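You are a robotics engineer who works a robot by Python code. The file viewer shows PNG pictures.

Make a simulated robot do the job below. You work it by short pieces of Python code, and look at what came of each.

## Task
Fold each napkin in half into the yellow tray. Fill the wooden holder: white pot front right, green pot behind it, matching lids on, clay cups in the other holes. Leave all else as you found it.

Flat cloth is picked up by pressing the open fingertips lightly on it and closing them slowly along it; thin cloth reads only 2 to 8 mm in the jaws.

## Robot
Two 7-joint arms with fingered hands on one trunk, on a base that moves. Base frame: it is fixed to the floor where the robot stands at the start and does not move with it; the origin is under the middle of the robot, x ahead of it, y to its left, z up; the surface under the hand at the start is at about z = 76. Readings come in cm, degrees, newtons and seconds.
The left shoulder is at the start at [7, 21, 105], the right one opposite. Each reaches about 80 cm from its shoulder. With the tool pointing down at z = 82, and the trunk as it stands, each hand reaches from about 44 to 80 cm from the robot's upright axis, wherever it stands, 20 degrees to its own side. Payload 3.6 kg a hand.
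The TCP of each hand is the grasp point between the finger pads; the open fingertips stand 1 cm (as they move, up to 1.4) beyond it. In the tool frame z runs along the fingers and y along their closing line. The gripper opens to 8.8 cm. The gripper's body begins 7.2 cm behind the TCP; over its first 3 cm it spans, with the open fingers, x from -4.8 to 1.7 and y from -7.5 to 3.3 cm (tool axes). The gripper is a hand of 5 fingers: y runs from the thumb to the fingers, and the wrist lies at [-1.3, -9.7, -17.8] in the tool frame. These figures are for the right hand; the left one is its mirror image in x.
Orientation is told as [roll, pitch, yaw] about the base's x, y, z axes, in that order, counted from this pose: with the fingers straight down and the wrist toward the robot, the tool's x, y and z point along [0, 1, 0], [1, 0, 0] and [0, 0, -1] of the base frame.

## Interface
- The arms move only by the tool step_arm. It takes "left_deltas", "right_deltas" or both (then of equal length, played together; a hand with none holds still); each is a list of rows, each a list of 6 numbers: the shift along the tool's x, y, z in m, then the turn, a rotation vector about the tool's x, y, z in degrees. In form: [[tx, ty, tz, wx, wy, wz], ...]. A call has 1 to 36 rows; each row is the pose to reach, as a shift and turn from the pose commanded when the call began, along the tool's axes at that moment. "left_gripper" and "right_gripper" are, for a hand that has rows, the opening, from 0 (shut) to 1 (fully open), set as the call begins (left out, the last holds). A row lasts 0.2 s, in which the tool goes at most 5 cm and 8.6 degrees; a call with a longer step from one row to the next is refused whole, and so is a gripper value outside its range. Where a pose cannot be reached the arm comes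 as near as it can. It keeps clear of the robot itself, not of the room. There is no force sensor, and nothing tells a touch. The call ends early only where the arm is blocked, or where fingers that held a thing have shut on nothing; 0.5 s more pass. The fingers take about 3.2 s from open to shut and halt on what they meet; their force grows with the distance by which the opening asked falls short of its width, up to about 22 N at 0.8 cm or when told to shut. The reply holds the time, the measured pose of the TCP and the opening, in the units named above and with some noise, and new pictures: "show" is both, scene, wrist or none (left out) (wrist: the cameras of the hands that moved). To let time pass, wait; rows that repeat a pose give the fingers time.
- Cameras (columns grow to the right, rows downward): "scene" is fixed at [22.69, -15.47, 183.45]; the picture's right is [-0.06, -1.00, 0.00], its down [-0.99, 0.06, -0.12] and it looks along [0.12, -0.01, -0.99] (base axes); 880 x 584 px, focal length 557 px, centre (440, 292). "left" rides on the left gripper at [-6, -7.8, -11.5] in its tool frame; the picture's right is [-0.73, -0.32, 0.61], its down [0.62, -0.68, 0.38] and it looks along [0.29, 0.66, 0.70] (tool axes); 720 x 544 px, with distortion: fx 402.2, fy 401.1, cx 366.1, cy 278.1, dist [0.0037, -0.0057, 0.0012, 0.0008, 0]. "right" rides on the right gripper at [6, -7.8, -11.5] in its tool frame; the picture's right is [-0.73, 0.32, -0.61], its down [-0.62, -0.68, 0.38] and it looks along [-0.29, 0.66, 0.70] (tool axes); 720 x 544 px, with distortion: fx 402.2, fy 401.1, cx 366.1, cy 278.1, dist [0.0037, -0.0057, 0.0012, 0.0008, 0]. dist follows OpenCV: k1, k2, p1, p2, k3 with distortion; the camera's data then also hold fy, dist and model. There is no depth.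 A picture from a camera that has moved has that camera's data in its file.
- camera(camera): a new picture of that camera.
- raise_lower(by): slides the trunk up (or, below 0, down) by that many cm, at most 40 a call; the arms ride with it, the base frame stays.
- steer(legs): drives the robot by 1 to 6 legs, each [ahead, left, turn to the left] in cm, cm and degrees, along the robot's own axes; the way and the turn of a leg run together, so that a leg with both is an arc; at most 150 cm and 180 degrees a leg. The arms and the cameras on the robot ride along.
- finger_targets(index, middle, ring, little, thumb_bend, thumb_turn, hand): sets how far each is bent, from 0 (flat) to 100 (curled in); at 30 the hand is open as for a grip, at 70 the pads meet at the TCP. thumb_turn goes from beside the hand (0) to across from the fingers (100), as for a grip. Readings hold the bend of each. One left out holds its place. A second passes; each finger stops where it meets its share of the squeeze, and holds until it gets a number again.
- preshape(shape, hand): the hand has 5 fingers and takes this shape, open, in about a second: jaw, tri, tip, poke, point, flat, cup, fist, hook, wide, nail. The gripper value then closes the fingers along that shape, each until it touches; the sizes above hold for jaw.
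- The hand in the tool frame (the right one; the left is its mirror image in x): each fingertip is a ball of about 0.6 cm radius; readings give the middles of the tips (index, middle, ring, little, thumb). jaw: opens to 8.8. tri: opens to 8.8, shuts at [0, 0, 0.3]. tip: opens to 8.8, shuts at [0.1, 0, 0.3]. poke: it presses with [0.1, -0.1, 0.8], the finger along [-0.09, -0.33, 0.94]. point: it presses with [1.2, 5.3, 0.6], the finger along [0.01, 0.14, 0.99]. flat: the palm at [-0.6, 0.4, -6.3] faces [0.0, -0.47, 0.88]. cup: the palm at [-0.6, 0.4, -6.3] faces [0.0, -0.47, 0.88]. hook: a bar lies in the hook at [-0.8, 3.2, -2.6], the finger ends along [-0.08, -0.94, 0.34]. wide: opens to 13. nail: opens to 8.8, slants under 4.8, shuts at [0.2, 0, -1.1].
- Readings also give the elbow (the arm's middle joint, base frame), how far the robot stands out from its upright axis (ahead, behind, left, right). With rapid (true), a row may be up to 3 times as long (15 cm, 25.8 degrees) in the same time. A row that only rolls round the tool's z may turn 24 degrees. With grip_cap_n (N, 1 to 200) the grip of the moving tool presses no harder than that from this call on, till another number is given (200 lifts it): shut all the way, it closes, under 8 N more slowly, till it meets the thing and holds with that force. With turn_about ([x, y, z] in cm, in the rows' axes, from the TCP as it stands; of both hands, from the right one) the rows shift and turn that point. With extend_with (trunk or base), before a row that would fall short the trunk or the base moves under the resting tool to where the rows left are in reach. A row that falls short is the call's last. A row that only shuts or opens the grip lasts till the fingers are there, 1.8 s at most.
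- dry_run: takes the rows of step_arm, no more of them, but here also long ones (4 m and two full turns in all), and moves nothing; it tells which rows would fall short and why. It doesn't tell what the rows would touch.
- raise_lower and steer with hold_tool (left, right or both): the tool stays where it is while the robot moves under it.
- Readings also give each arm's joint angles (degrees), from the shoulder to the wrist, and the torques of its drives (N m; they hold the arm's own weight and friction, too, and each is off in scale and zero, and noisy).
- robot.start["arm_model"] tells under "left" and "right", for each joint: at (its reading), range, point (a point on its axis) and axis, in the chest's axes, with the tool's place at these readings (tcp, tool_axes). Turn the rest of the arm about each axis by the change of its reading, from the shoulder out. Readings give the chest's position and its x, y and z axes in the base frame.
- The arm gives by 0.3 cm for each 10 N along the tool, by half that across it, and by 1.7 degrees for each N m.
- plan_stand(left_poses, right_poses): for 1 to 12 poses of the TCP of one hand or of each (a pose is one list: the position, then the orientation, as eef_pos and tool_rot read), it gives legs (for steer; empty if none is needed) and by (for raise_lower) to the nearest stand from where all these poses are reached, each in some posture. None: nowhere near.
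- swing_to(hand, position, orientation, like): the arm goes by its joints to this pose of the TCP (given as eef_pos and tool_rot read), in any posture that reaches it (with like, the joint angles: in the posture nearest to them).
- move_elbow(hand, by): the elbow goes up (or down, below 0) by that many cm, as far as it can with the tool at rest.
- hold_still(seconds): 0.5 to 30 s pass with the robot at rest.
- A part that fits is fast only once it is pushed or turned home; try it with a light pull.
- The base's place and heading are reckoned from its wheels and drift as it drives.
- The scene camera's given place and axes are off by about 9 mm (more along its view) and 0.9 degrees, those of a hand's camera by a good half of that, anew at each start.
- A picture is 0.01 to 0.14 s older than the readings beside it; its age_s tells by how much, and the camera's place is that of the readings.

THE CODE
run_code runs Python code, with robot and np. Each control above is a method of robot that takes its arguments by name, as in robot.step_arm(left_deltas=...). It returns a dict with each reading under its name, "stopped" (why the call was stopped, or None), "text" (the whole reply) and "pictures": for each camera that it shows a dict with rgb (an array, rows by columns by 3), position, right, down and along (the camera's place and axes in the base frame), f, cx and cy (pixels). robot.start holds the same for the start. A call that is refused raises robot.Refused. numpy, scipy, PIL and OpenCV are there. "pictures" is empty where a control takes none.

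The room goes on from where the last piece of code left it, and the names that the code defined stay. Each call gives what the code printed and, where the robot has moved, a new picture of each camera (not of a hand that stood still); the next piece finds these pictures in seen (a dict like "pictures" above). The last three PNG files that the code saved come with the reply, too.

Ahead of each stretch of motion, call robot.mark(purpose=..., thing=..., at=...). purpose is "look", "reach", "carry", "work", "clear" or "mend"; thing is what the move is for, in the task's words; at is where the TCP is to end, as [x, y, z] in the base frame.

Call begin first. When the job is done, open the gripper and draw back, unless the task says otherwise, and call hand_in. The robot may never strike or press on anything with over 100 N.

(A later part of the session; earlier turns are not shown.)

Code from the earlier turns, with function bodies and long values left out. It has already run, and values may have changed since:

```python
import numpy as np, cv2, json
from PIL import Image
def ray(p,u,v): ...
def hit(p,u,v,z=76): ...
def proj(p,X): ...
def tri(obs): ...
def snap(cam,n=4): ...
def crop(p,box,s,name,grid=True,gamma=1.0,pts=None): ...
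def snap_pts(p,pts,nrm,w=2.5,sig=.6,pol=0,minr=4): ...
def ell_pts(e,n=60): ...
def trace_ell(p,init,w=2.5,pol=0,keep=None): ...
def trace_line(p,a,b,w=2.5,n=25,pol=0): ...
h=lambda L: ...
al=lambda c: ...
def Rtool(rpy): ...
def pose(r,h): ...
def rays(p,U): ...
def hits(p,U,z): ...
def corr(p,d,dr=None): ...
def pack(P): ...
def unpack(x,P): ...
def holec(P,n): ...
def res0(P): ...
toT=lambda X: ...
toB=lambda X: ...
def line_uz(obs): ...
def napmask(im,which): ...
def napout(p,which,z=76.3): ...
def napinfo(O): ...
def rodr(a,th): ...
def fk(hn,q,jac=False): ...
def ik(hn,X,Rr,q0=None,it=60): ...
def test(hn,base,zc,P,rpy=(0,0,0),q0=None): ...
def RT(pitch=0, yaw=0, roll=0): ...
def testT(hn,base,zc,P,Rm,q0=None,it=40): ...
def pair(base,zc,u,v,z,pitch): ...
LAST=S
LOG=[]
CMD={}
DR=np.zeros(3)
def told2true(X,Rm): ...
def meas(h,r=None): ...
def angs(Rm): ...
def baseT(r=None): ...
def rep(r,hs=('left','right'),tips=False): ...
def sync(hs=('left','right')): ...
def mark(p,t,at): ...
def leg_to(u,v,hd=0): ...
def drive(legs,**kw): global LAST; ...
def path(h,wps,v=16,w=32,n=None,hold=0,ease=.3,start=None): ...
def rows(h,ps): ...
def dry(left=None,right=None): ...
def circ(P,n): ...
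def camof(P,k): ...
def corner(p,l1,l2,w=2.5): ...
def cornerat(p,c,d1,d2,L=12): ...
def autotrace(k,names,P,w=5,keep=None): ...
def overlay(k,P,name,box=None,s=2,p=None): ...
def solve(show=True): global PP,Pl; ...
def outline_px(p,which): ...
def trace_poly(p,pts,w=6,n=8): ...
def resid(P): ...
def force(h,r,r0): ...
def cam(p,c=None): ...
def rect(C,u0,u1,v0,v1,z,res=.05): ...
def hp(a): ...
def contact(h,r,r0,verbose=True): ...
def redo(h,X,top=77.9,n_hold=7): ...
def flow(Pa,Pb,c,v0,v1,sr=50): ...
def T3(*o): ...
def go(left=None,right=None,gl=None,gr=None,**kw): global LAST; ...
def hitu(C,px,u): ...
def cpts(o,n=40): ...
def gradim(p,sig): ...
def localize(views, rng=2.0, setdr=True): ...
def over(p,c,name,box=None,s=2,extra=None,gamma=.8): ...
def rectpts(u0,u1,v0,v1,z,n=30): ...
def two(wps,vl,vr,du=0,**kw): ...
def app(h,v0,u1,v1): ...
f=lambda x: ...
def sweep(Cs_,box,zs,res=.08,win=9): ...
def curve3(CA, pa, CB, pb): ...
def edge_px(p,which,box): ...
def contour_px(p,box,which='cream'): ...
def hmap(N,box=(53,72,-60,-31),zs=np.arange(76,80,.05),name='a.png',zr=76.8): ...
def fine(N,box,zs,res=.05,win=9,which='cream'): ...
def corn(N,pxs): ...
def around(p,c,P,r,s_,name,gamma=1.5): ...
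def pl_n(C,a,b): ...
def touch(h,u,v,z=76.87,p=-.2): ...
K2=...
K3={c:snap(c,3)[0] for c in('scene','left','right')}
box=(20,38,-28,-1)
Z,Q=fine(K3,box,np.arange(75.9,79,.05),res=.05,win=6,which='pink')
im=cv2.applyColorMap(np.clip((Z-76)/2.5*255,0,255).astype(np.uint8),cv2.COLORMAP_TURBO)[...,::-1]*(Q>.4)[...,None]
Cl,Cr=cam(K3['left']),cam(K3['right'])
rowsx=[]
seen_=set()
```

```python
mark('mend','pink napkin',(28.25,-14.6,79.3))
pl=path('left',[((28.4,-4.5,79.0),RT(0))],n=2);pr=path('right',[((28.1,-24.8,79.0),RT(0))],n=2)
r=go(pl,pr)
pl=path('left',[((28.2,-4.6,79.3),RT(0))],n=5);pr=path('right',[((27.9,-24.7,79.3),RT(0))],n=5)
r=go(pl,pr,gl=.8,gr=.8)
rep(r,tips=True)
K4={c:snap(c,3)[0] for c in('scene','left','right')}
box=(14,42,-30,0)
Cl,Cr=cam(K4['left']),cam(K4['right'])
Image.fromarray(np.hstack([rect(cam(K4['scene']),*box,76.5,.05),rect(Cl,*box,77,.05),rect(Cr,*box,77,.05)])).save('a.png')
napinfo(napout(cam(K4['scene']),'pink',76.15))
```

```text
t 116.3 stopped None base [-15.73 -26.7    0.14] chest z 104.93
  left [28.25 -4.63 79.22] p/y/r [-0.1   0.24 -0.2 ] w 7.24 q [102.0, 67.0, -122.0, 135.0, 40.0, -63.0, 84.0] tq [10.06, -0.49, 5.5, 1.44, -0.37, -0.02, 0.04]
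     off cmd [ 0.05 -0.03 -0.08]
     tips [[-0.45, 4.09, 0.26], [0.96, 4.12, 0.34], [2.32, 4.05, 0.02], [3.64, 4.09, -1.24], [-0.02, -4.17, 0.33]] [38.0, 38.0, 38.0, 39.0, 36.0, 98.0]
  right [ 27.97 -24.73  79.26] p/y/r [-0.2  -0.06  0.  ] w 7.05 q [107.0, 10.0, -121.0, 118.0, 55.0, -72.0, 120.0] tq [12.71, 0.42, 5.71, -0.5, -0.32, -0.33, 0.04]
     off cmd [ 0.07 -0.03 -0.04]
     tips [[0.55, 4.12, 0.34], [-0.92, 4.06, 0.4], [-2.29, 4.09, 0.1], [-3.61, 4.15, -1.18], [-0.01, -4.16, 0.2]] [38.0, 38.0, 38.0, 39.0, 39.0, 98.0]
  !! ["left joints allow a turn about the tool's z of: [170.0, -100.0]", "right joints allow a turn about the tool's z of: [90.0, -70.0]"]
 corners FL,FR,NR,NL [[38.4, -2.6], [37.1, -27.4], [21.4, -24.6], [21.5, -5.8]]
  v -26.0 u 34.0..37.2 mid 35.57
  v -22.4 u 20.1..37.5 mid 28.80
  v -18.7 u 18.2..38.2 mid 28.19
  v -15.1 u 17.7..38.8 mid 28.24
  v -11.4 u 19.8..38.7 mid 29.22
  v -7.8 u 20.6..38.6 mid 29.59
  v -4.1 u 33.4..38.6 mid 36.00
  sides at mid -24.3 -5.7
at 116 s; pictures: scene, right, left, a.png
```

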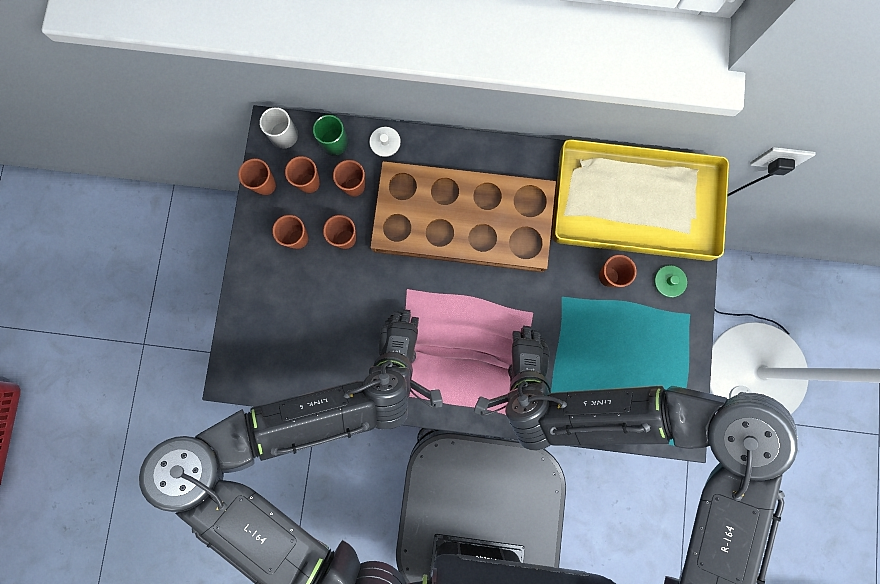

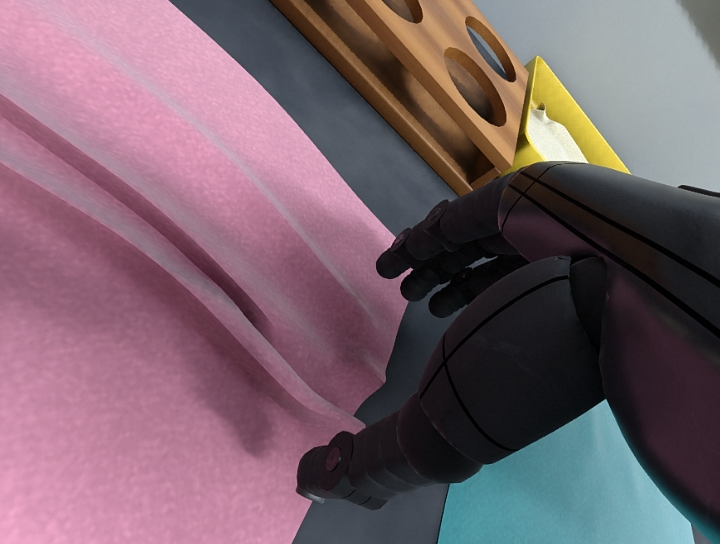

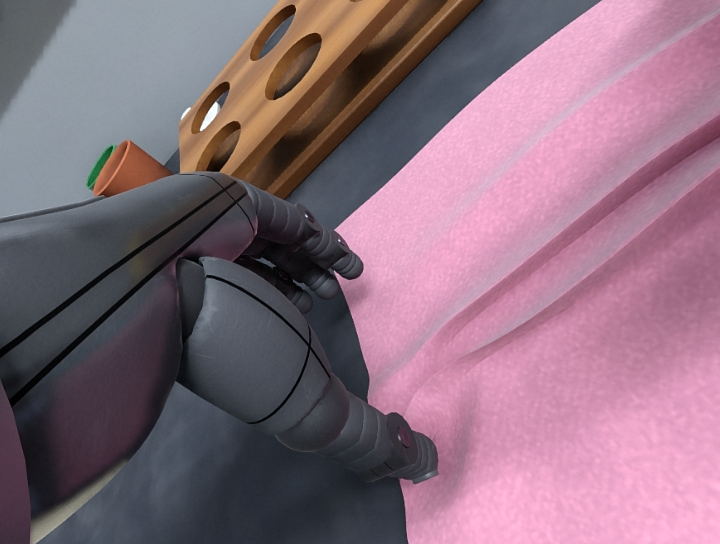

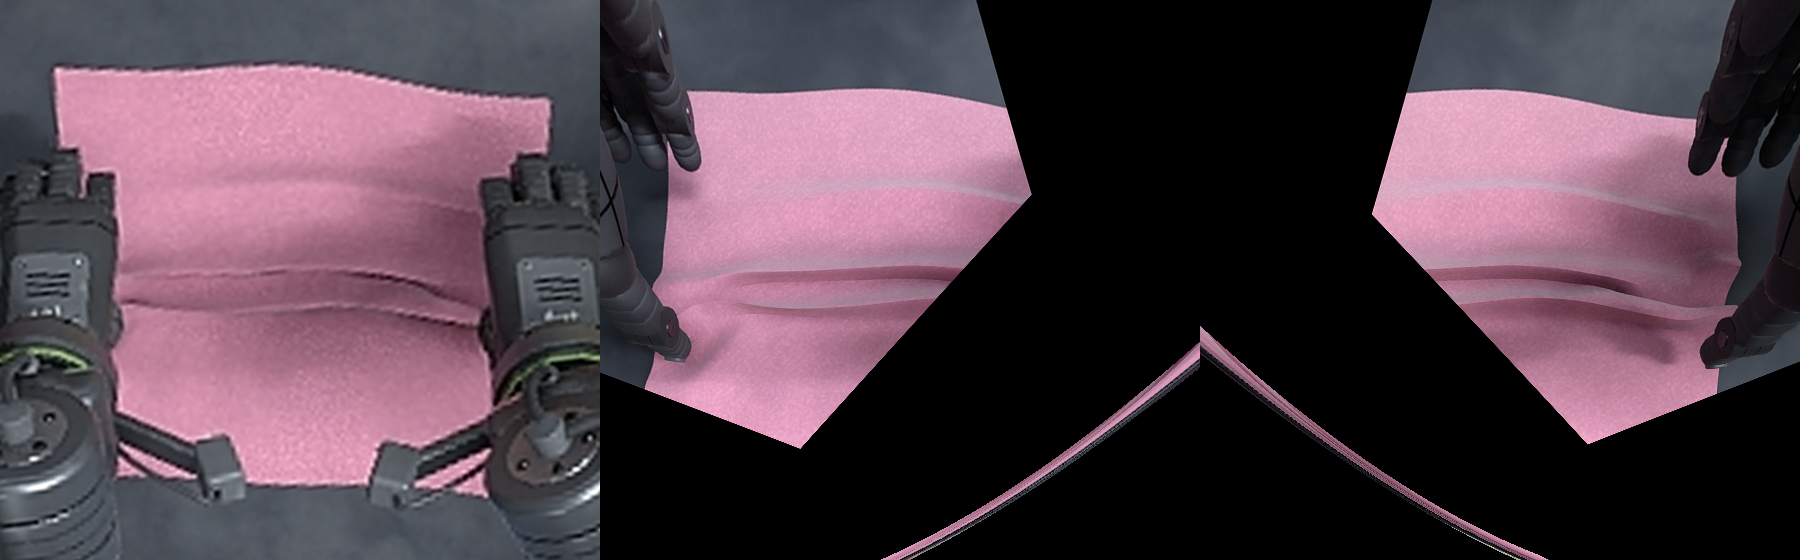

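```python
mark('mend','pink napkin',(27.7,-14.7,77.1))
pl=path('left',[((27.9,-4.9,77.1),RT(.5))],n=3);pr=path('right',[((27.3,-24.8,77.1),RT(.5))],n=3)
r=go(pl,pr)
rep(r,tips=True)
r=go([CMD['left']]*6,[CMD['right']]*6,gl=0,gr=0,grip_cap_n=7,show='both')
rep(r,tips=True)
```

```text
t 117.6 stopped None base [-15.73 -26.7    0.14] chest z 105.09
  left [27.91 -4.94 77.07] p/y/r [ 0.4   0.24 -0.2 ] w 7.24 q [98.0, 65.0, -122.0, 134.0, 34.0, -63.0, 88.0] tq [9.08, -0.88, 5.27, 1.29, -0.45, 0.06, 0.07]
     off cmd [ 0.01 -0.04 -0.03]
     tips [[-0.45, 4.09, 0.26], [0.96, 4.12, 0.34], [2.32, 4.05, 0.02], [3.64, 4.09, -1.24], [-0.02, -4.17, 0.33]] [38.0, 38.0, 38.0, 39.0, 36.0, 98.0]
  right [ 27.33 -24.79  77.09] p/y/r [ 0.2  -0.06 -0.  ] w 7.05 q [104.0, 8.0, -123.0, 118.0, 51.0, -72.0, 123.0] tq [12.66, 0.65, 5.39, -0.38, -0.3, -0.27, 0.01]
     off cmd [ 0.03  0.01 -0.01]
     tips [[0.55, 4.12, 0.34], [-0.92, 4.06, 0.4], [-2.29, 4.09, 0.1], [-3.61, 4.15, -1.18], [-0.01, -4.16, 0.2]] [38.0, 38.0, 38.0, 39.0, 39.0, 98.0]
  !! ["left joints allow a turn about the tool's z of: [40.0, -100.0]", "right joints allow a turn about the tool's z of: [90.0, -80.0]"]
t 121.7 stopped None base [-15.74 -26.71   0.14] chest z 105.09
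  left [27.83 -4.97 77.19] p/y/r [ 0.3   0.24 -0.2 ] w 0.0 q [98.0, 65.0, -122.0, 134.0, 34.0, -63.0, 88.0] tq [9.01, -0.45, 4.57, 0.47, -0.51, -0.06, 0.03]
     off cmd [-0.07 -0.07  0.09]
     tips [[-0.65, 0.16, 0.29], [0.99, -0.01, 0.44], [2.25, -0.25, 0.11], [3.57, 0.03, -0.96], [-0.06, -1.17, 0.26]] [71.0, 71.0, 72.0, 72.0, 69.0, 100.0]
  right [ 27.3  -24.79  77.24] p/y/r [0.2  0.04 0.1 ] w 0.0 q [104.0, 9.0, -123.0, 118.0, 51.0, -72.0, 123.0] tq [11.36, 0.97, 4.03, -0.34, -0.03, -0.34, -0.02]
     off cmd [-0.    0.01  0.14]
     tips [[0.37, 0.31, 0.39], [-1.07, 0.2, 0.47], [-2.31, -0.15, 0.07], [-3.63, -0.04, -1.1], [-0.01, -0.98, 0.36]] [68.0, 71.0, 72.0, 72.0, 70.0, 100.0]
  !! ["left joints allow a turn about the tool's z of: [40.0, -100.0]", "right joints allow a turn about the tool's z of: [90.0, -80.0]"]
at 122 s; pictures: scene, right, left
```

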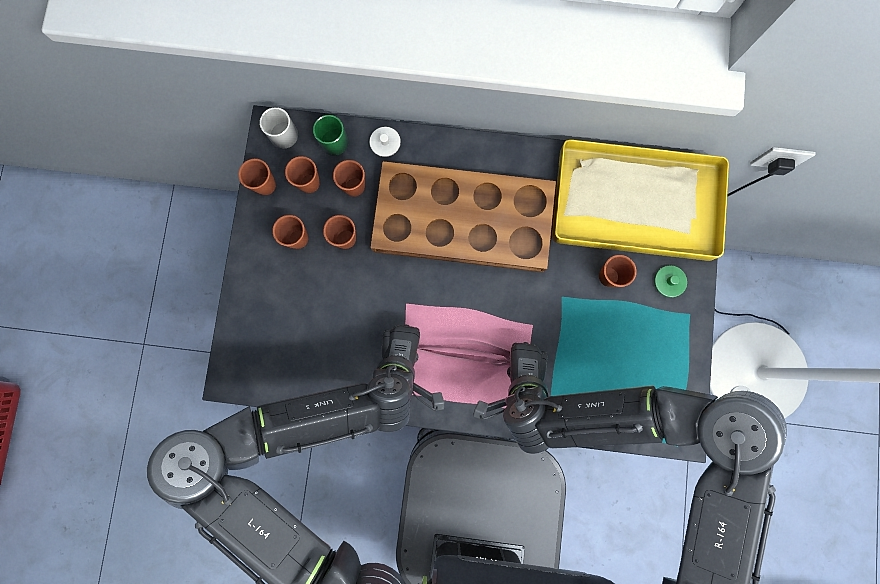

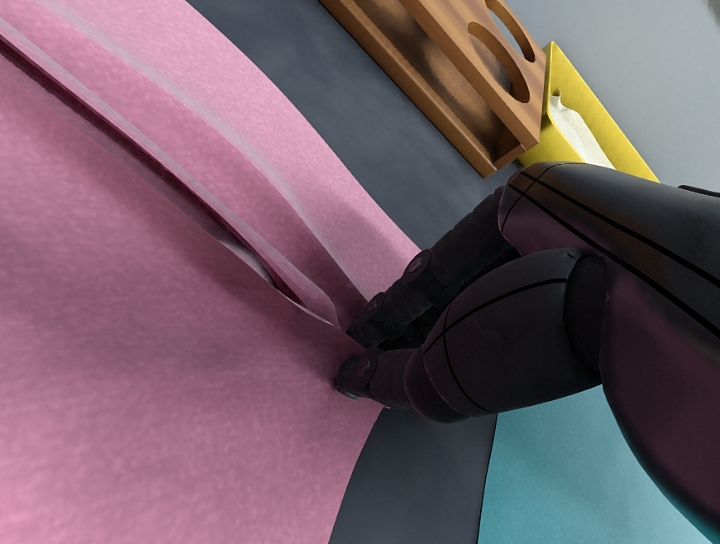

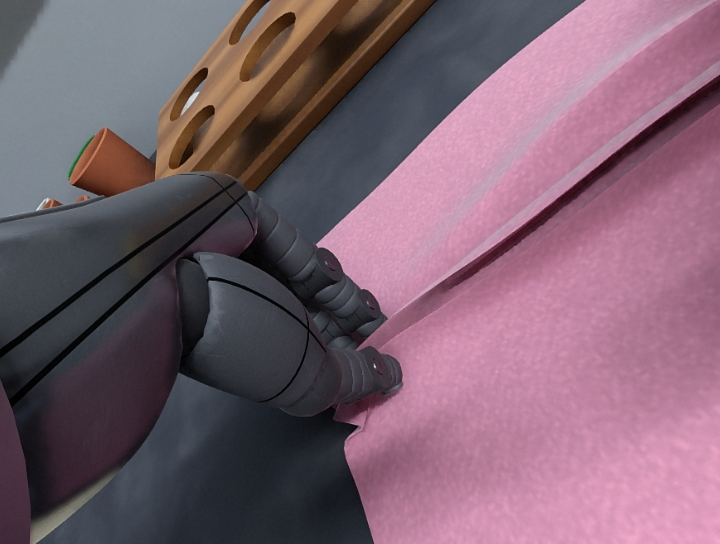

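```python
K5={c:snap(c,3)[0] for c in('scene','left','right')}
crop(K5['left'],(280,240,560,500),3,'a.png',gamma=.8)
crop(K5['right'],(200,220,480,480),3,'b.png',gamma=.5)
Image.fromarray(rect(cam(K5['scene']),14,42,-30,0,76.2,.04)).save('c.png')
napinfo(napout(cam(K5['scene']),'pink',76.15))
```

```text
corners FL,FR,NR,NL [[35.7, -3.2], [34.8, -27.4], [20.2, -24.0], [21.0, -6.5]]
  v -26.2 u 31.1..34.8 mid 32.96
  v -22.6 u 19.6..35.1 mid 27.37
  v -19.0 u 18.8..35.8 mid 27.31
  v -15.3 u 18.3..36.2 mid 27.27
  v -11.7 u 19.8..36.2 mid 27.96
  v -8.1 u 20.1..35.9 mid 28.00
  v -4.4 u 31.5..35.9 mid 33.68
  sides at mid -22.8 -6.2
at 122 s; pictures: a.png, b.png, c.png
```

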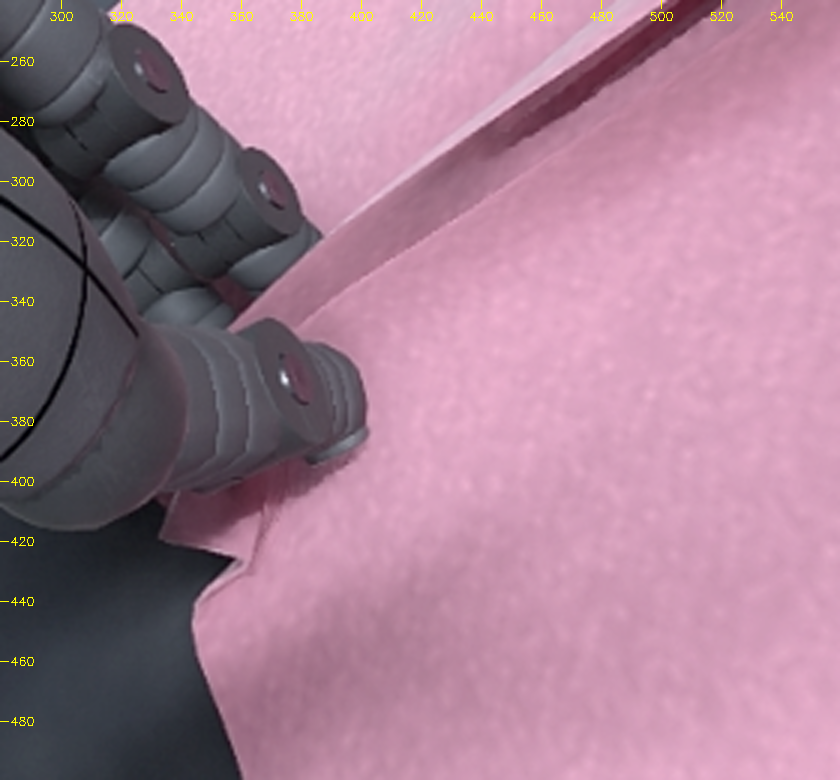

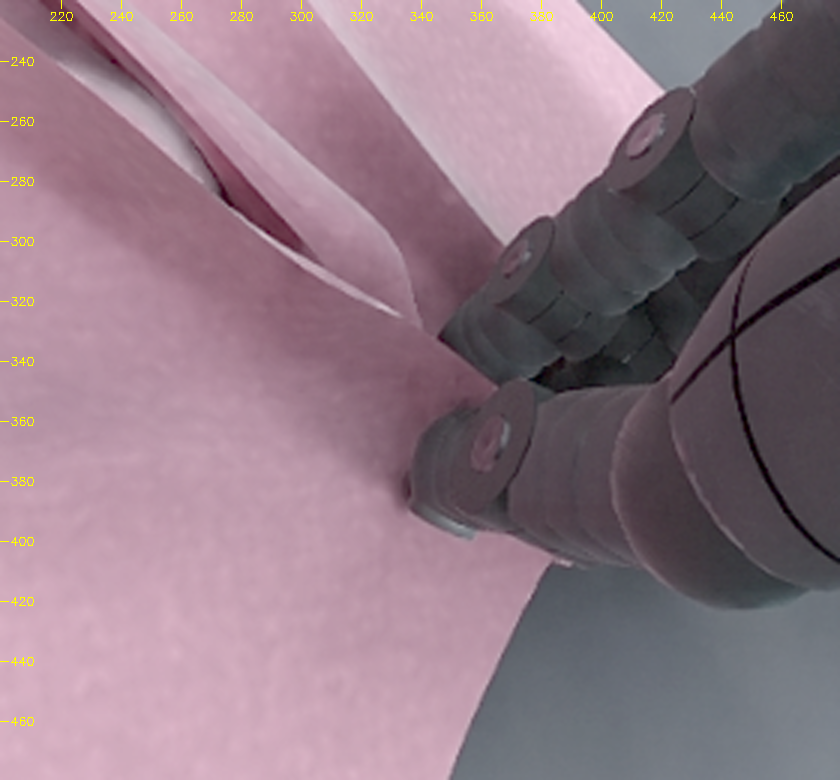

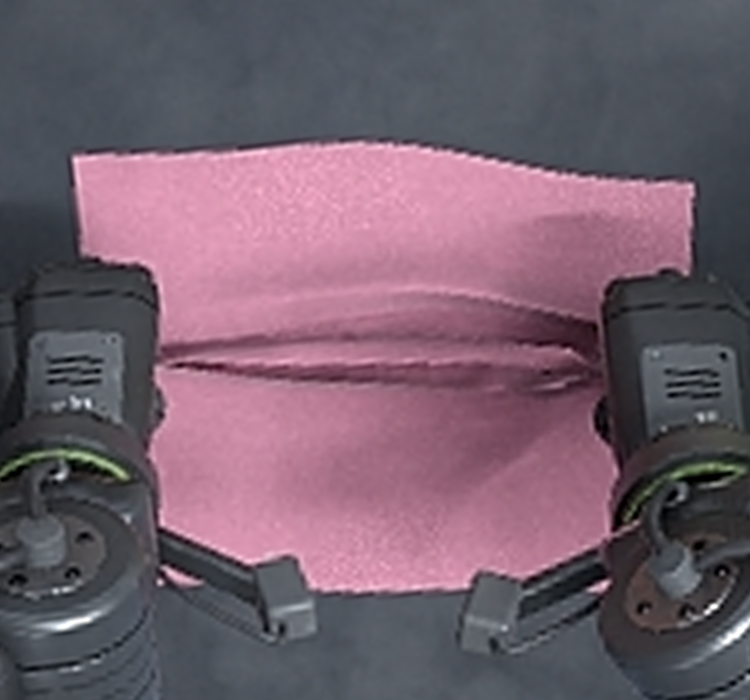

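```python
mark('carry','pink napkin',(34,-14.85,93))
pl=path('left',[((27.9,-5.05,81),RT(1)),((29.8,-5.15,88),RT(5)),((34,-5.15,93),RT(10))],v=12)
pr=path('right',[((27.4,-24.65,81),RT(1)),((29.6,-24.55,88),RT(5)),((34,-24.55,93),RT(10))],n=len(pl))
print(len(pl),dry(pl,pr))
r=go(pl,pr,show='both')
rep(r,tips=True)
```

```text
11 every row is in reach
left fingertips at the last pose, as now bent (base frame): [[32.2, -12.4, 92.7], [32.4, -10.9, 92.6], [32.4, -9.5, 92.8], [32.6, -8.3, 94.0], [31.0, -11.6, 92.5]]
right fingertips at the last pose, as now bent (base frame): [[29.2, -30.6, 92.7], [28.8, -32.0, 92.6], [28.1, -33.1, 93.0], [27.9, -34.4, 94.0], [27.8, -30.7, 92.4]]
t 124.4 stopped None base [-15.73 -26.7    0.14] chest z 105.07
  left [34.02 -5.17 93.  ] p/y/r [10.    0.04  0.1 ] w 0.0 q [116.0, 65.0, -111.0, 131.0, 55.0, -68.0, 75.0] tq [9.58, -2.02, 5.95, -0.31, -0.52, 0.17, 0.07]
     off cmd [ 0.02 -0.02  0.  ]
     tips [[-0.65, 0.16, 0.29], [0.99, -0.01, 0.44], [2.25, -0.25, 0.11], [3.57, 0.03, -0.96], [-0.01, -1.15, 0.24]] [71.0, 71.0, 72.0, 72.0, 69.0, 100.0]
  right [ 34.05 -24.59  92.99] p/y/r [9.7  0.04 0.  ] w 0.0 q [123.0, 13.0, -116.0, 114.0, 65.0, -70.0, 108.0] tq [11.87, 1.61, 5.39, -2.62, -0.58, -0.2, 0.05]
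     off cmd [ 0.05 -0.04 -0.01]
     tips [[0.49, 0.37, 0.41], [-0.97, 0.22, 0.4], [-2.31, -0.15, 0.07], [-3.63, -0.04, -1.1], [-0.01, -0.98, 0.36]] [69.0, 71.0, 72.0, 72.0, 70.0, 100.0]
  !! ["left joints allow a turn about the tool's z of: [140.0, -90.0]", "right joints allow a turn about the tool's z of: [70.0, -60.0]"]
at 125 s; pictures: scene, right, left
```

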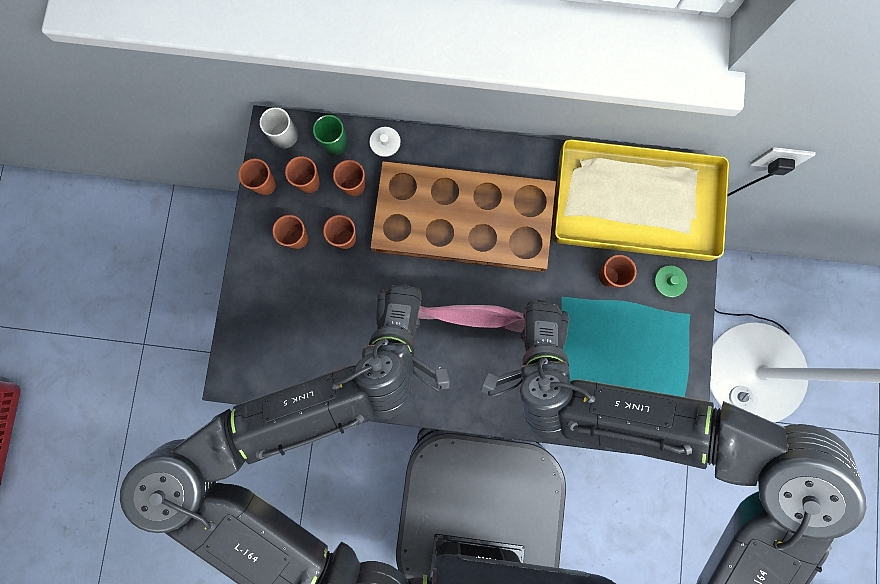

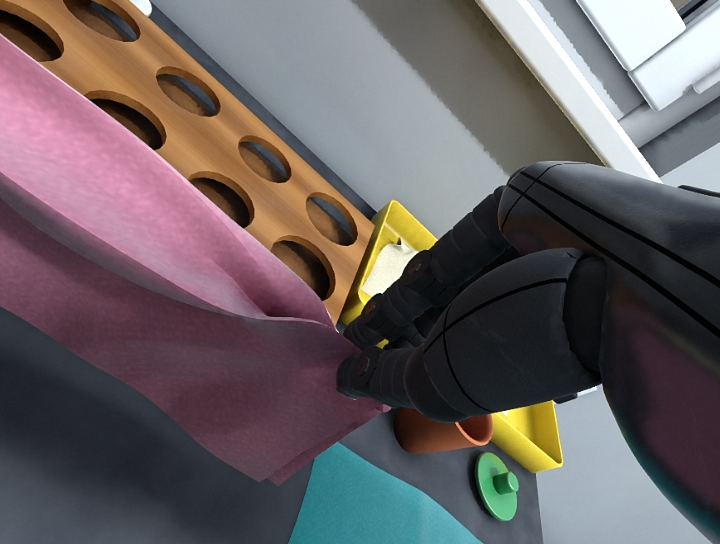

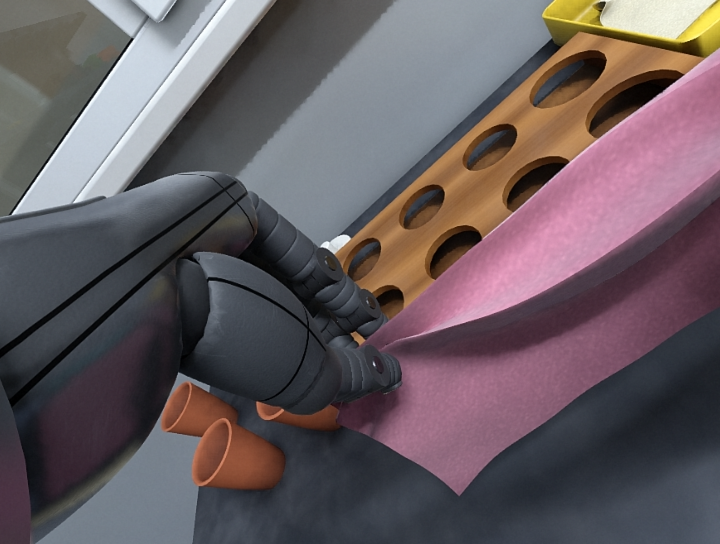

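```python
K6={c:snap(c,4)[0] for c in('scene','left','right')};K6dr=DR.copy()
K6c={c:cam(K6[c]) for c in K6}
lg=leg_to(-12.3,-44);print(lg)
mark('carry','pink napkin',(37.4,-32.1,93))
r=drive([lg])
rep(r)
K7={c:snap(c,3)[0] for c in('scene','left','right')}
```

```text
[3.405644206603734, -17.299456056011792, -0.1357106719104717]
t 126.4 stopped None base [-12.76 -44.61  -0.26] chest z 105.07
  left [ 37.35 -23.39  93.01] p/y/r [10.1  -0.16  0.2 ] w 0.0 q [116.0, 65.0, -111.0, 131.0, 54.0, -68.0, 75.0] tq [9.77, -1.84, 5.71, -0.66, -0.51, 0.2, 0.02]
     off cmd [0. 0. 0.]
  right [ 37.33 -42.79  92.99] p/y/r [ 9.8  -0.16  0.1 ] w 0.0 q [123.0, 13.0, -116.0, 114.0, 65.0, -70.0, 108.0] tq [11.61, 0.73, 5.52, -2.73, -0.44, -0.23, 0.03]
     off cmd [0. 0. 0.]
at 127 s; pictures: scene, right, left
```

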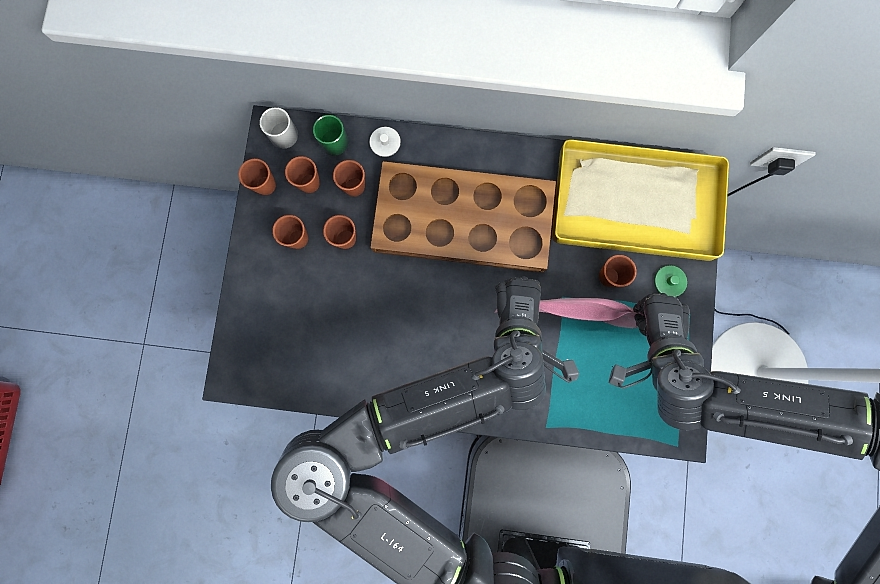

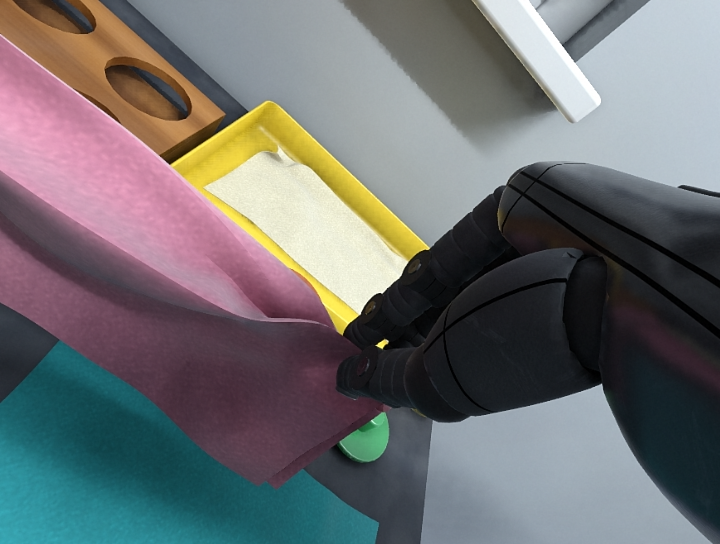

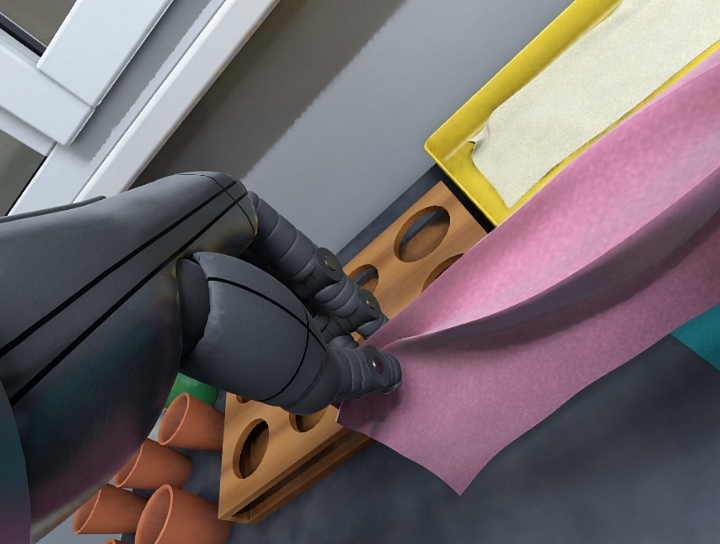

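```python
localize([(K7['left'],'left',['hB3','hF0','c3']),(K7['right'],'right',['hB3'])])
rep(LAST)
over(K7['left'],'left','a.png',s=1)
over(K7['right'],'right','b.png',s=1)
Cl,Cr=cam(K7['left']),cam(K7['right'])
pa=[(700,322),(650,350),(600,383)]
pb=[(0,298),(30,318),(60,340),(130,385),(200,440),(262,482)]
print(curve3(Cl,pa+[(720,307)],Cr,pb))
# hem corners, assuming they hang under the grips
for C,p,hh in((Cl,(460,495),'left'),(Cr,(262,482),'right'),(Cr,(277,488),'right')):
    o,d=ray(C,*p);X=toT(o+d*np.arange(10,35,.1)[:,None]);i=np.argmin(abs(X[:,0]-CMD[hh][0][0]));print(hh,X[i])
```

```text
drift [0.56 1.12 0.22] sd [0.01 0.02 0.06] median px 0.19
t 126.4 stopped None base [-12.66 -44.29  -0.18] chest z 105.07
  left [ 37.42 -22.99  93.01] p/y/r [10.1  -0.08  0.2 ] w 0.0 q [116.0, 65.0, -111.0, 131.0, 54.0, -68.0, 75.0] tq [9.77, -1.84, 5.71, -0.66, -0.51, 0.2, 0.02]
     off cmd [0. 0. 0.]
  right [ 37.42 -42.4   92.99] p/y/r [ 9.8  -0.08  0.1 ] w 0.0 q [123.0, 13.0, -116.0, 114.0, 65.0, -70.0, 108.0] tq [11.61, 0.73, 5.52, -2.73, -0.44, -0.23, 0.03]
     off cmd [0. 0. 0.]
[[ 42.53 -35.64  69.73   0.06]
 [ 41.83 -31.81  71.6    0.05]
 [ 46.14 -27.54  61.79   2.92]
 [ 39.42 -35.41  76.84   0.07]]
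left [ 37.41 -17.33  77.96]
right [ 37.41 -46.04  79.63]
right [ 37.43 -46.91  79.91]
at 127 s; pictures: a.png, b.png
```

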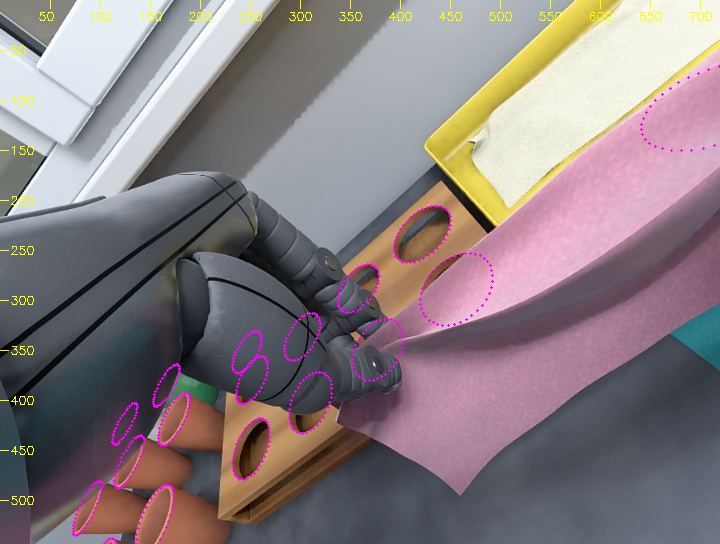

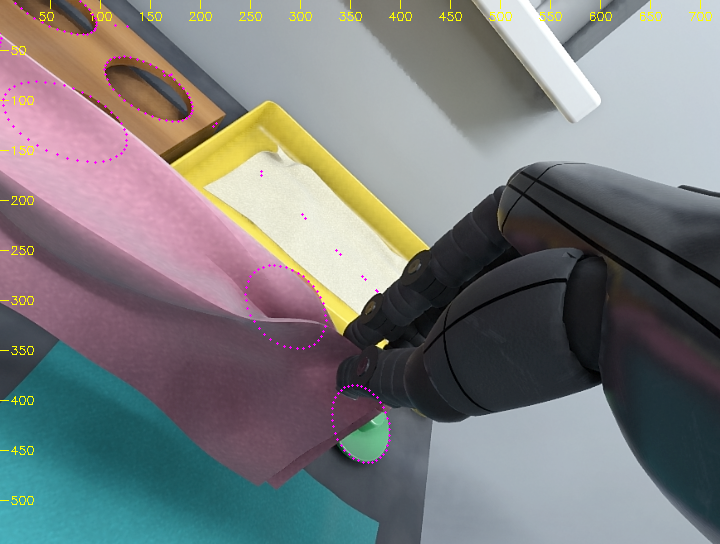

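```python
wps=[(42.5,-37,96,9),(50,-45.5,95.8,5),(51,-45.8,90,0),(51,-45.8,87.2,0),(55.5,-45.8,85.2,4),(59.5,-45.8,82.4,10),(62.3,-45.8,80.0,16),(63.9,-45.8,78.5,20)]
pl,pr=two(wps,19.4/2,-19.4/2,v=11,ease=.15)
print(len(pl),dry(pl,pr))
for p,q in pr: print(np.round(p,1),end=' ')
```

```text
24 every row is in reach
left fingertips at the last pose, as now bent (base frame): [[56.0, -48.6, 78.3], [56.2, -47.0, 78.2], [56.2, -45.6, 78.4], [56.2, -44.3, 79.5], [55.0, -47.8, 77.9]]
right fingertips at the last pose, as now bent (base frame): [[52.9, -66.6, 78.2], [52.6, -68.0, 78.2], [51.8, -69.2, 78.4], [51.4, -70.5, 79.4], [51.6, -66.9, 77.8]]
[ 37.6 -42.6  93.2] [ 38.3 -43.   93.7] [ 39.3 -43.9  94.5] [ 40.7 -45.1  95.5] [ 42.2 -46.4  96. ] [ 43.7 -47.9  96. ] [ 45.3 -49.9  96. ] [ 47.  -51.9  96. ] [ 48.4 -53.7  95.9] [ 49.6 -54.9  95.8] [ 50.2 -55.3  95.6] [ 50.7 -55.4  93.6] [ 51.  -55.5  90.9] [ 51.  -55.5  88.6] [ 51.1 -55.5  86.9] [ 53.  -55.5  86.1] [ 55.4 -55.5  85.3] [ 57.2 -55.5  84.2] [ 58.9 -55.5  82.9] [ 60.5 -55.5  81.6] [ 62.  -55.5  80.3] [ 63.1 -55.5  79.3] [ 63.7 -55.5  78.7] [ 63.9 -55.5  78.5]
at 127 s; pictures: scene
```

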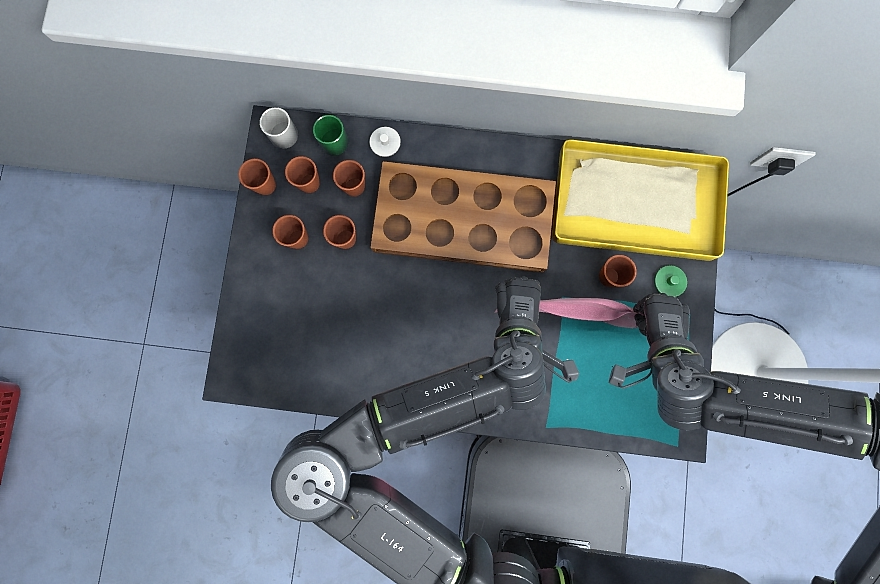

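```python
mark('carry','pink napkin',(63.9,-45.8,78.5))
r=go(pl,pr,show='both')
rep(r,tips=True)
```

```text
t 132.9 stopped None base [-12.66 -44.29  -0.18] chest z 105.07
  left [ 63.9  -36.12  78.48] p/y/r [20.1  -0.18  0.2 ] w 0.0 q [86.0, 12.0, -112.0, 51.0, 39.0, -36.0, 80.0] tq [19.09, 0.83, 4.54, -0.92, -0.43, 0.02, 0.09]
     off cmd [-0.   -0.02 -0.02]
     tips [[-0.6, 0.19, 0.34], [0.99, -0.01, 0.44], [2.25, -0.25, 0.11], [3.57, 0.03, -0.96], [-0.01, -1.15, 0.24]] [71.0, 71.0, 72.0, 72.0, 69.0, 100.0]
  right [ 63.89 -55.46  78.51] p/y/r [20.   -0.18 -0.2 ] w 0.0 q [89.0, 13.0, -120.0, 52.0, 43.0, -33.0, 84.0] tq [17.3, 0.15, 4.74, -1.84, -0.34, 0.02, 0.08]
     off cmd [-0.01  0.04  0.01]
     tips [[0.49, 0.37, 0.41], [-0.94, 0.22, 0.53], [-2.31, -0.15, 0.07], [-3.63, -0.04, -1.1], [0.08, -1.06, 0.38]] [69.0, 71.0, 72.0, 72.0, 70.0, 100.0]
  !! ["left joints allow a turn about the tool's z of: [20.0, -40.0]", "right joints allow a turn about the tool's z of: [50.0, -20.0]"]
at 133 s; pictures: scene, right, left
```

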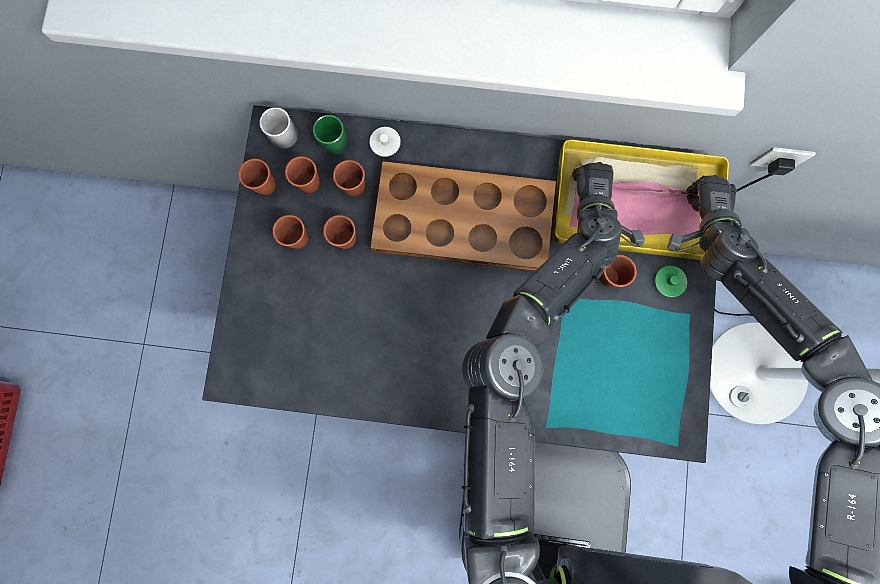

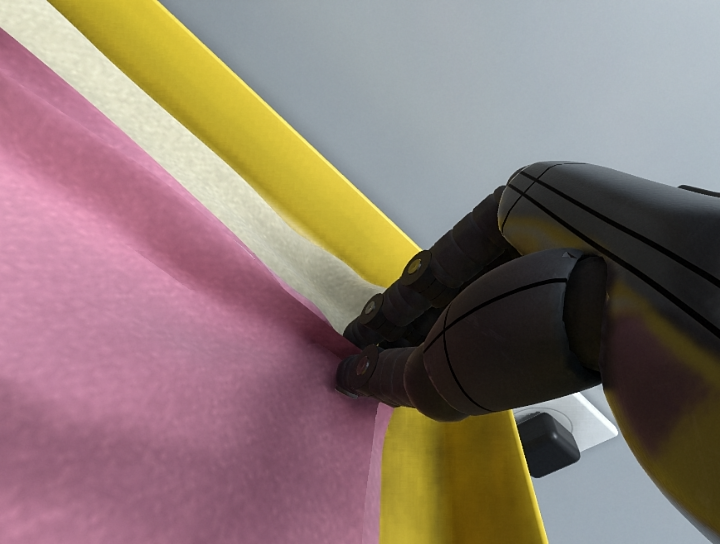

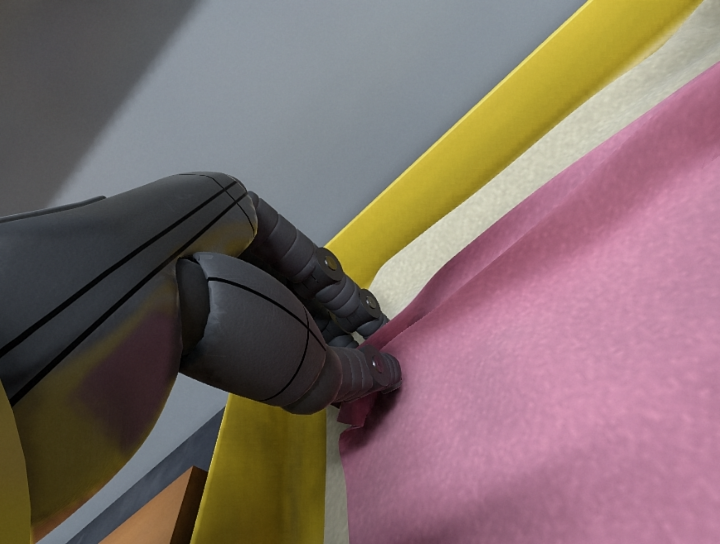

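```python
pl,pr=two([(63.6,-45.8,81,19),(60,-45.8,85.5,13),(54,-45.8,88,7)],19.4/2,-19.4/2,v=14)
pl=[CMD['left']]*4+pl;pr=[CMD['right']]*4+pr
mark('clear','pink napkin',(54,-45.8,88))
r=go(pl,pr,gl=.32,gr=.32,grip_cap_n=200)
rep(r)
K8={c:snap(c,3)[0] for c in('scene','left','right')}
Image.fromarray(rect(cam(K8['scene']),50,73,-63,-28,77,.04)).save('c.png')
```

```text
t 136.7 stopped None base [-12.66 -44.29  -0.18] chest z 105.06
  left [ 53.99 -36.02  88.01] p/y/r [7.2  0.12 0.1 ] w 2.81 q [102.0, 26.0, -109.0, 84.0, 59.0, -57.0, 73.0] tq [17.37, 0.86, 6.27, -0.68, -0.37, 0.09, 0.01]
     off cmd [-0.01  0.08  0.01]
  right [ 53.95 -55.47  87.99] p/y/r [ 7.4   0.02 -0.2 ] w 2.72 q [108.0, 26.0, -118.0, 85.0, 63.0, -51.0, 74.0] tq [15.79, -0.06, 6.26, -1.75, -0.3, 0.08, -0.01]
     off cmd [-0.05  0.03 -0.01]
  !! ["left joints allow a turn about the tool's z of: [90.0, -70.0]", "right joints allow a turn about the tool's z of: [70.0, -90.0]"]
at 137 s; pictures: scene, right, left, c.png
```

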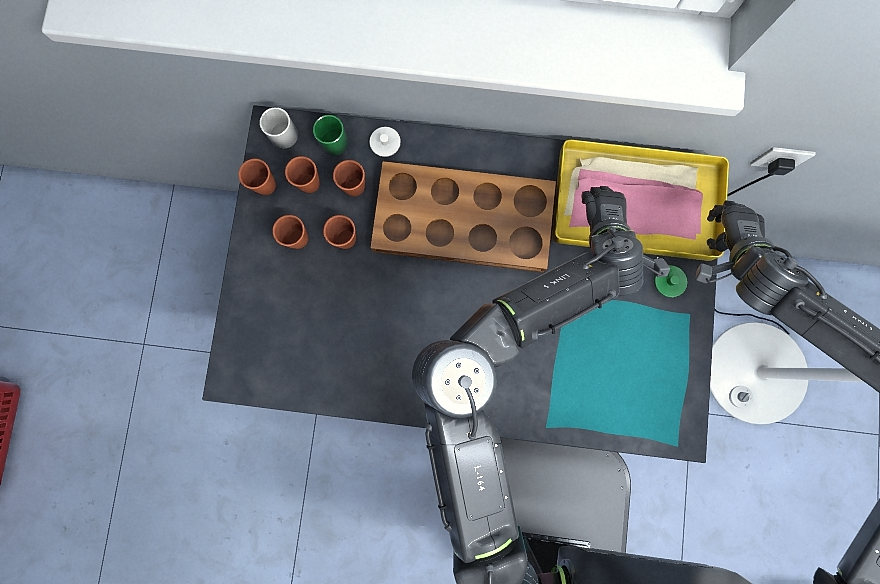

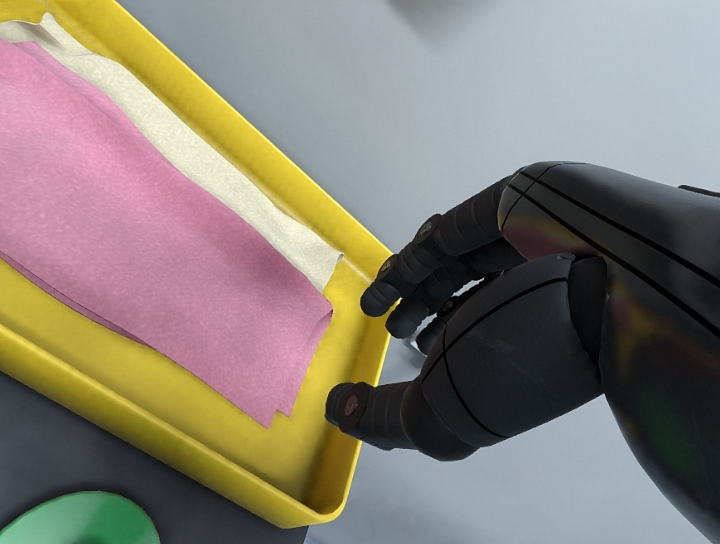

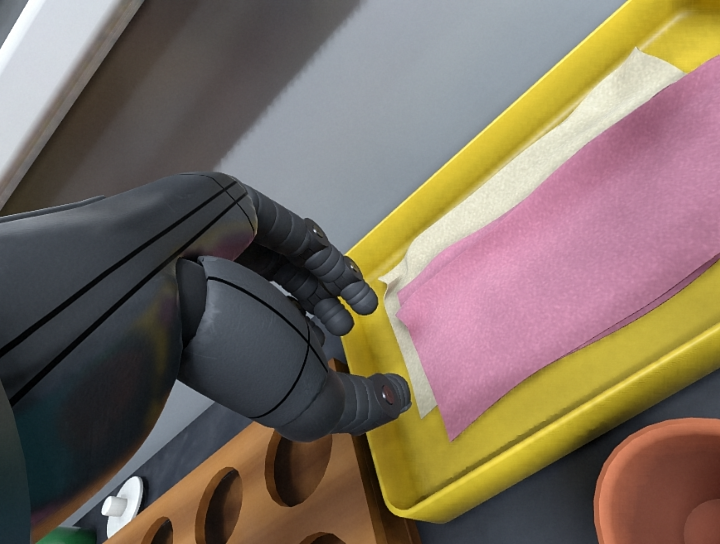

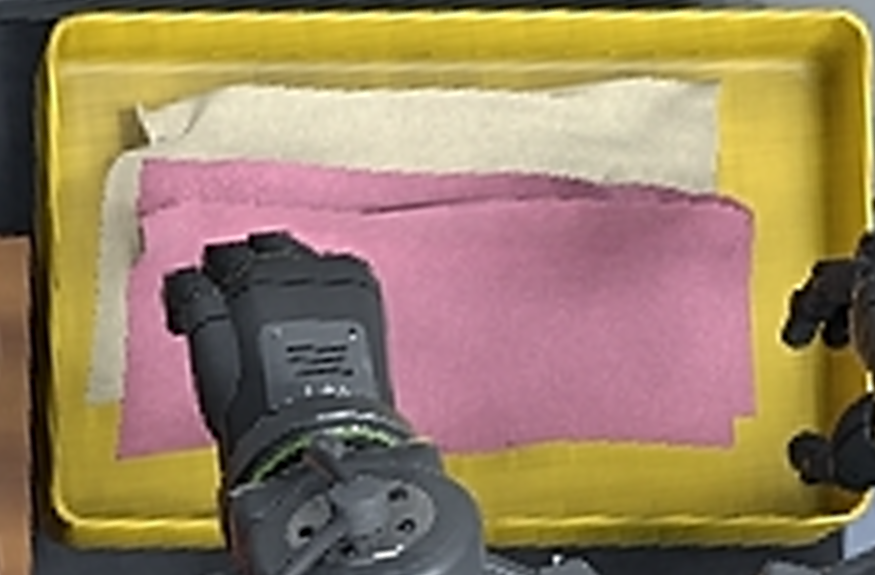

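```python
box=(53,70,-60,-31)
Z,Q=fine(K8,box,np.arange(76,81,.05),res=.05,win=7,which='pink')
for u in np.arange(67,54,-.75): print('%4.1f'%u,' '.join('%4.1f'%(Z[int((box[1]-u)/.05),int((box[3]-v)/.05)]-76) if Q[int((box[1]-u)/.05),int((box[3]-v)/.05)]>.4 else '  . ' for v in np.arange(-33,-59,-1.25)))
crop(K8['left'],(370,180,570,380),4,'a.png')
crop(K8['right'],(180,220,380,450),4,'b.png')
Cl,Cr,Cs=cam(K8['left']),cam(K8['right']),cam(K8['scene'])
print(T3((Cl,399,292),(Cr,35,42)),T3((Cl,400,317),(Cr,20,42)))
```

```text
67.0   .   0.3  0.4  0.4  0.8  0.7  0.4   .    .    .    .    .   0.0  0.0  0.0   .    .    .    .    .    . 
66.2   .   1.0  1.1  1.3  1.5  1.4  1.1  0.8  0.4  0.5   .   0.4  0.4  0.8  0.8  0.6   .   0.3  0.2   .    . 
65.5   .   1.5  1.3  1.5  1.5  1.6  1.5  1.6  1.3  1.2  1.2  1.4  0.6  1.5  1.5  1.0   .   1.1   .    .    . 
64.8   .   1.7  2.3  1.8  1.8  1.9  2.6  2.3  2.1  2.0  2.0  2.1  2.2  2.3  2.2  2.1   .   1.8  1.6   .    . 
64.0   .   1.9  2.4  3.3  1.7  3.6  2.0  2.0  2.5  2.6  2.6  2.7  2.7  2.8  2.8  2.6  2.4  2.2  1.6  1.9   . 
63.2   .    .   1.0  4.0  1.1  4.3  1.3  1.6  1.6  1.5  1.4  3.6  1.3  1.4  1.4  1.6  1.8  1.3  1.4   .    . 
62.5   .    .   0.9  0.9  1.0  1.0  1.0  0.8  0.8  0.8  0.7  0.8  0.7  0.8  0.7  0.8  0.9  1.1  1.3   .    . 
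61.8   .    .    .   0.9  0.8  1.0  1.1  0.7  0.7  0.7  0.7  0.7  0.7  0.7  0.7  0.7  0.8  1.0   .    .    . 
61.0   .    .    .    .   0.7  0.9  1.1  0.8  0.7  0.6  0.7  0.7  0.6  0.7  0.7  0.8  0.7  0.8   .    .    . 
60.2   .    .    .    .   0.7  0.9  1.0  0.8  0.7  0.7  0.7  0.7  0.7  0.7  0.7  0.7  0.7   .    .    .    . 
59.5   .    .    .    .   4.2  0.9  0.9  0.8  0.7  0.7  0.7  0.7  0.7  0.7  0.7  0.7  0.7   .    .    .    . 
58.8   .    .    .    .    .   0.8  0.9  0.8  0.8  0.8  0.8  0.7  0.8  0.8  0.7  0.7   .    .    .    .    . 
58.0   .    .    .    .    .    .   0.8  0.8  0.8  0.8  0.8  0.8  0.8  0.8  0.7   .    .    .    .    .    . 
57.2   .    .    .    .    .    .   0.7  0.7  0.7  0.8  0.7  0.7  0.8  0.8  0.7   .    .    .    .    .    . 
56.5   .    .    .    .    .    .    .   0.6  0.7  0.8  0.7  0.7  0.8  0.8   .    .    .    .    .    .    . 
55.8   .    .    .    .    .    .    .    .   0.7  0.7  0.6  0.6  0.8  0.8   .    .    .    .    .    .    . 
55.0   .    .    .    .    .    .    .    .   0.8  0.7  0.6  0.9  1.0   .    .    .    .    .    .    .    . 
54.2   .    .    .    .    .    .    .    .   3.3  2.4  2.3  2.3  2.6   .    .    .    .    .    .    .    . 
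(array([ 66.45, -33.96,  77.11]), array([0.05, 0.05])) (array([ 67.02, -32.28,  75.  ]), array([0.6, 0.6]))
at 137 s; pictures: a.png, b.png
```

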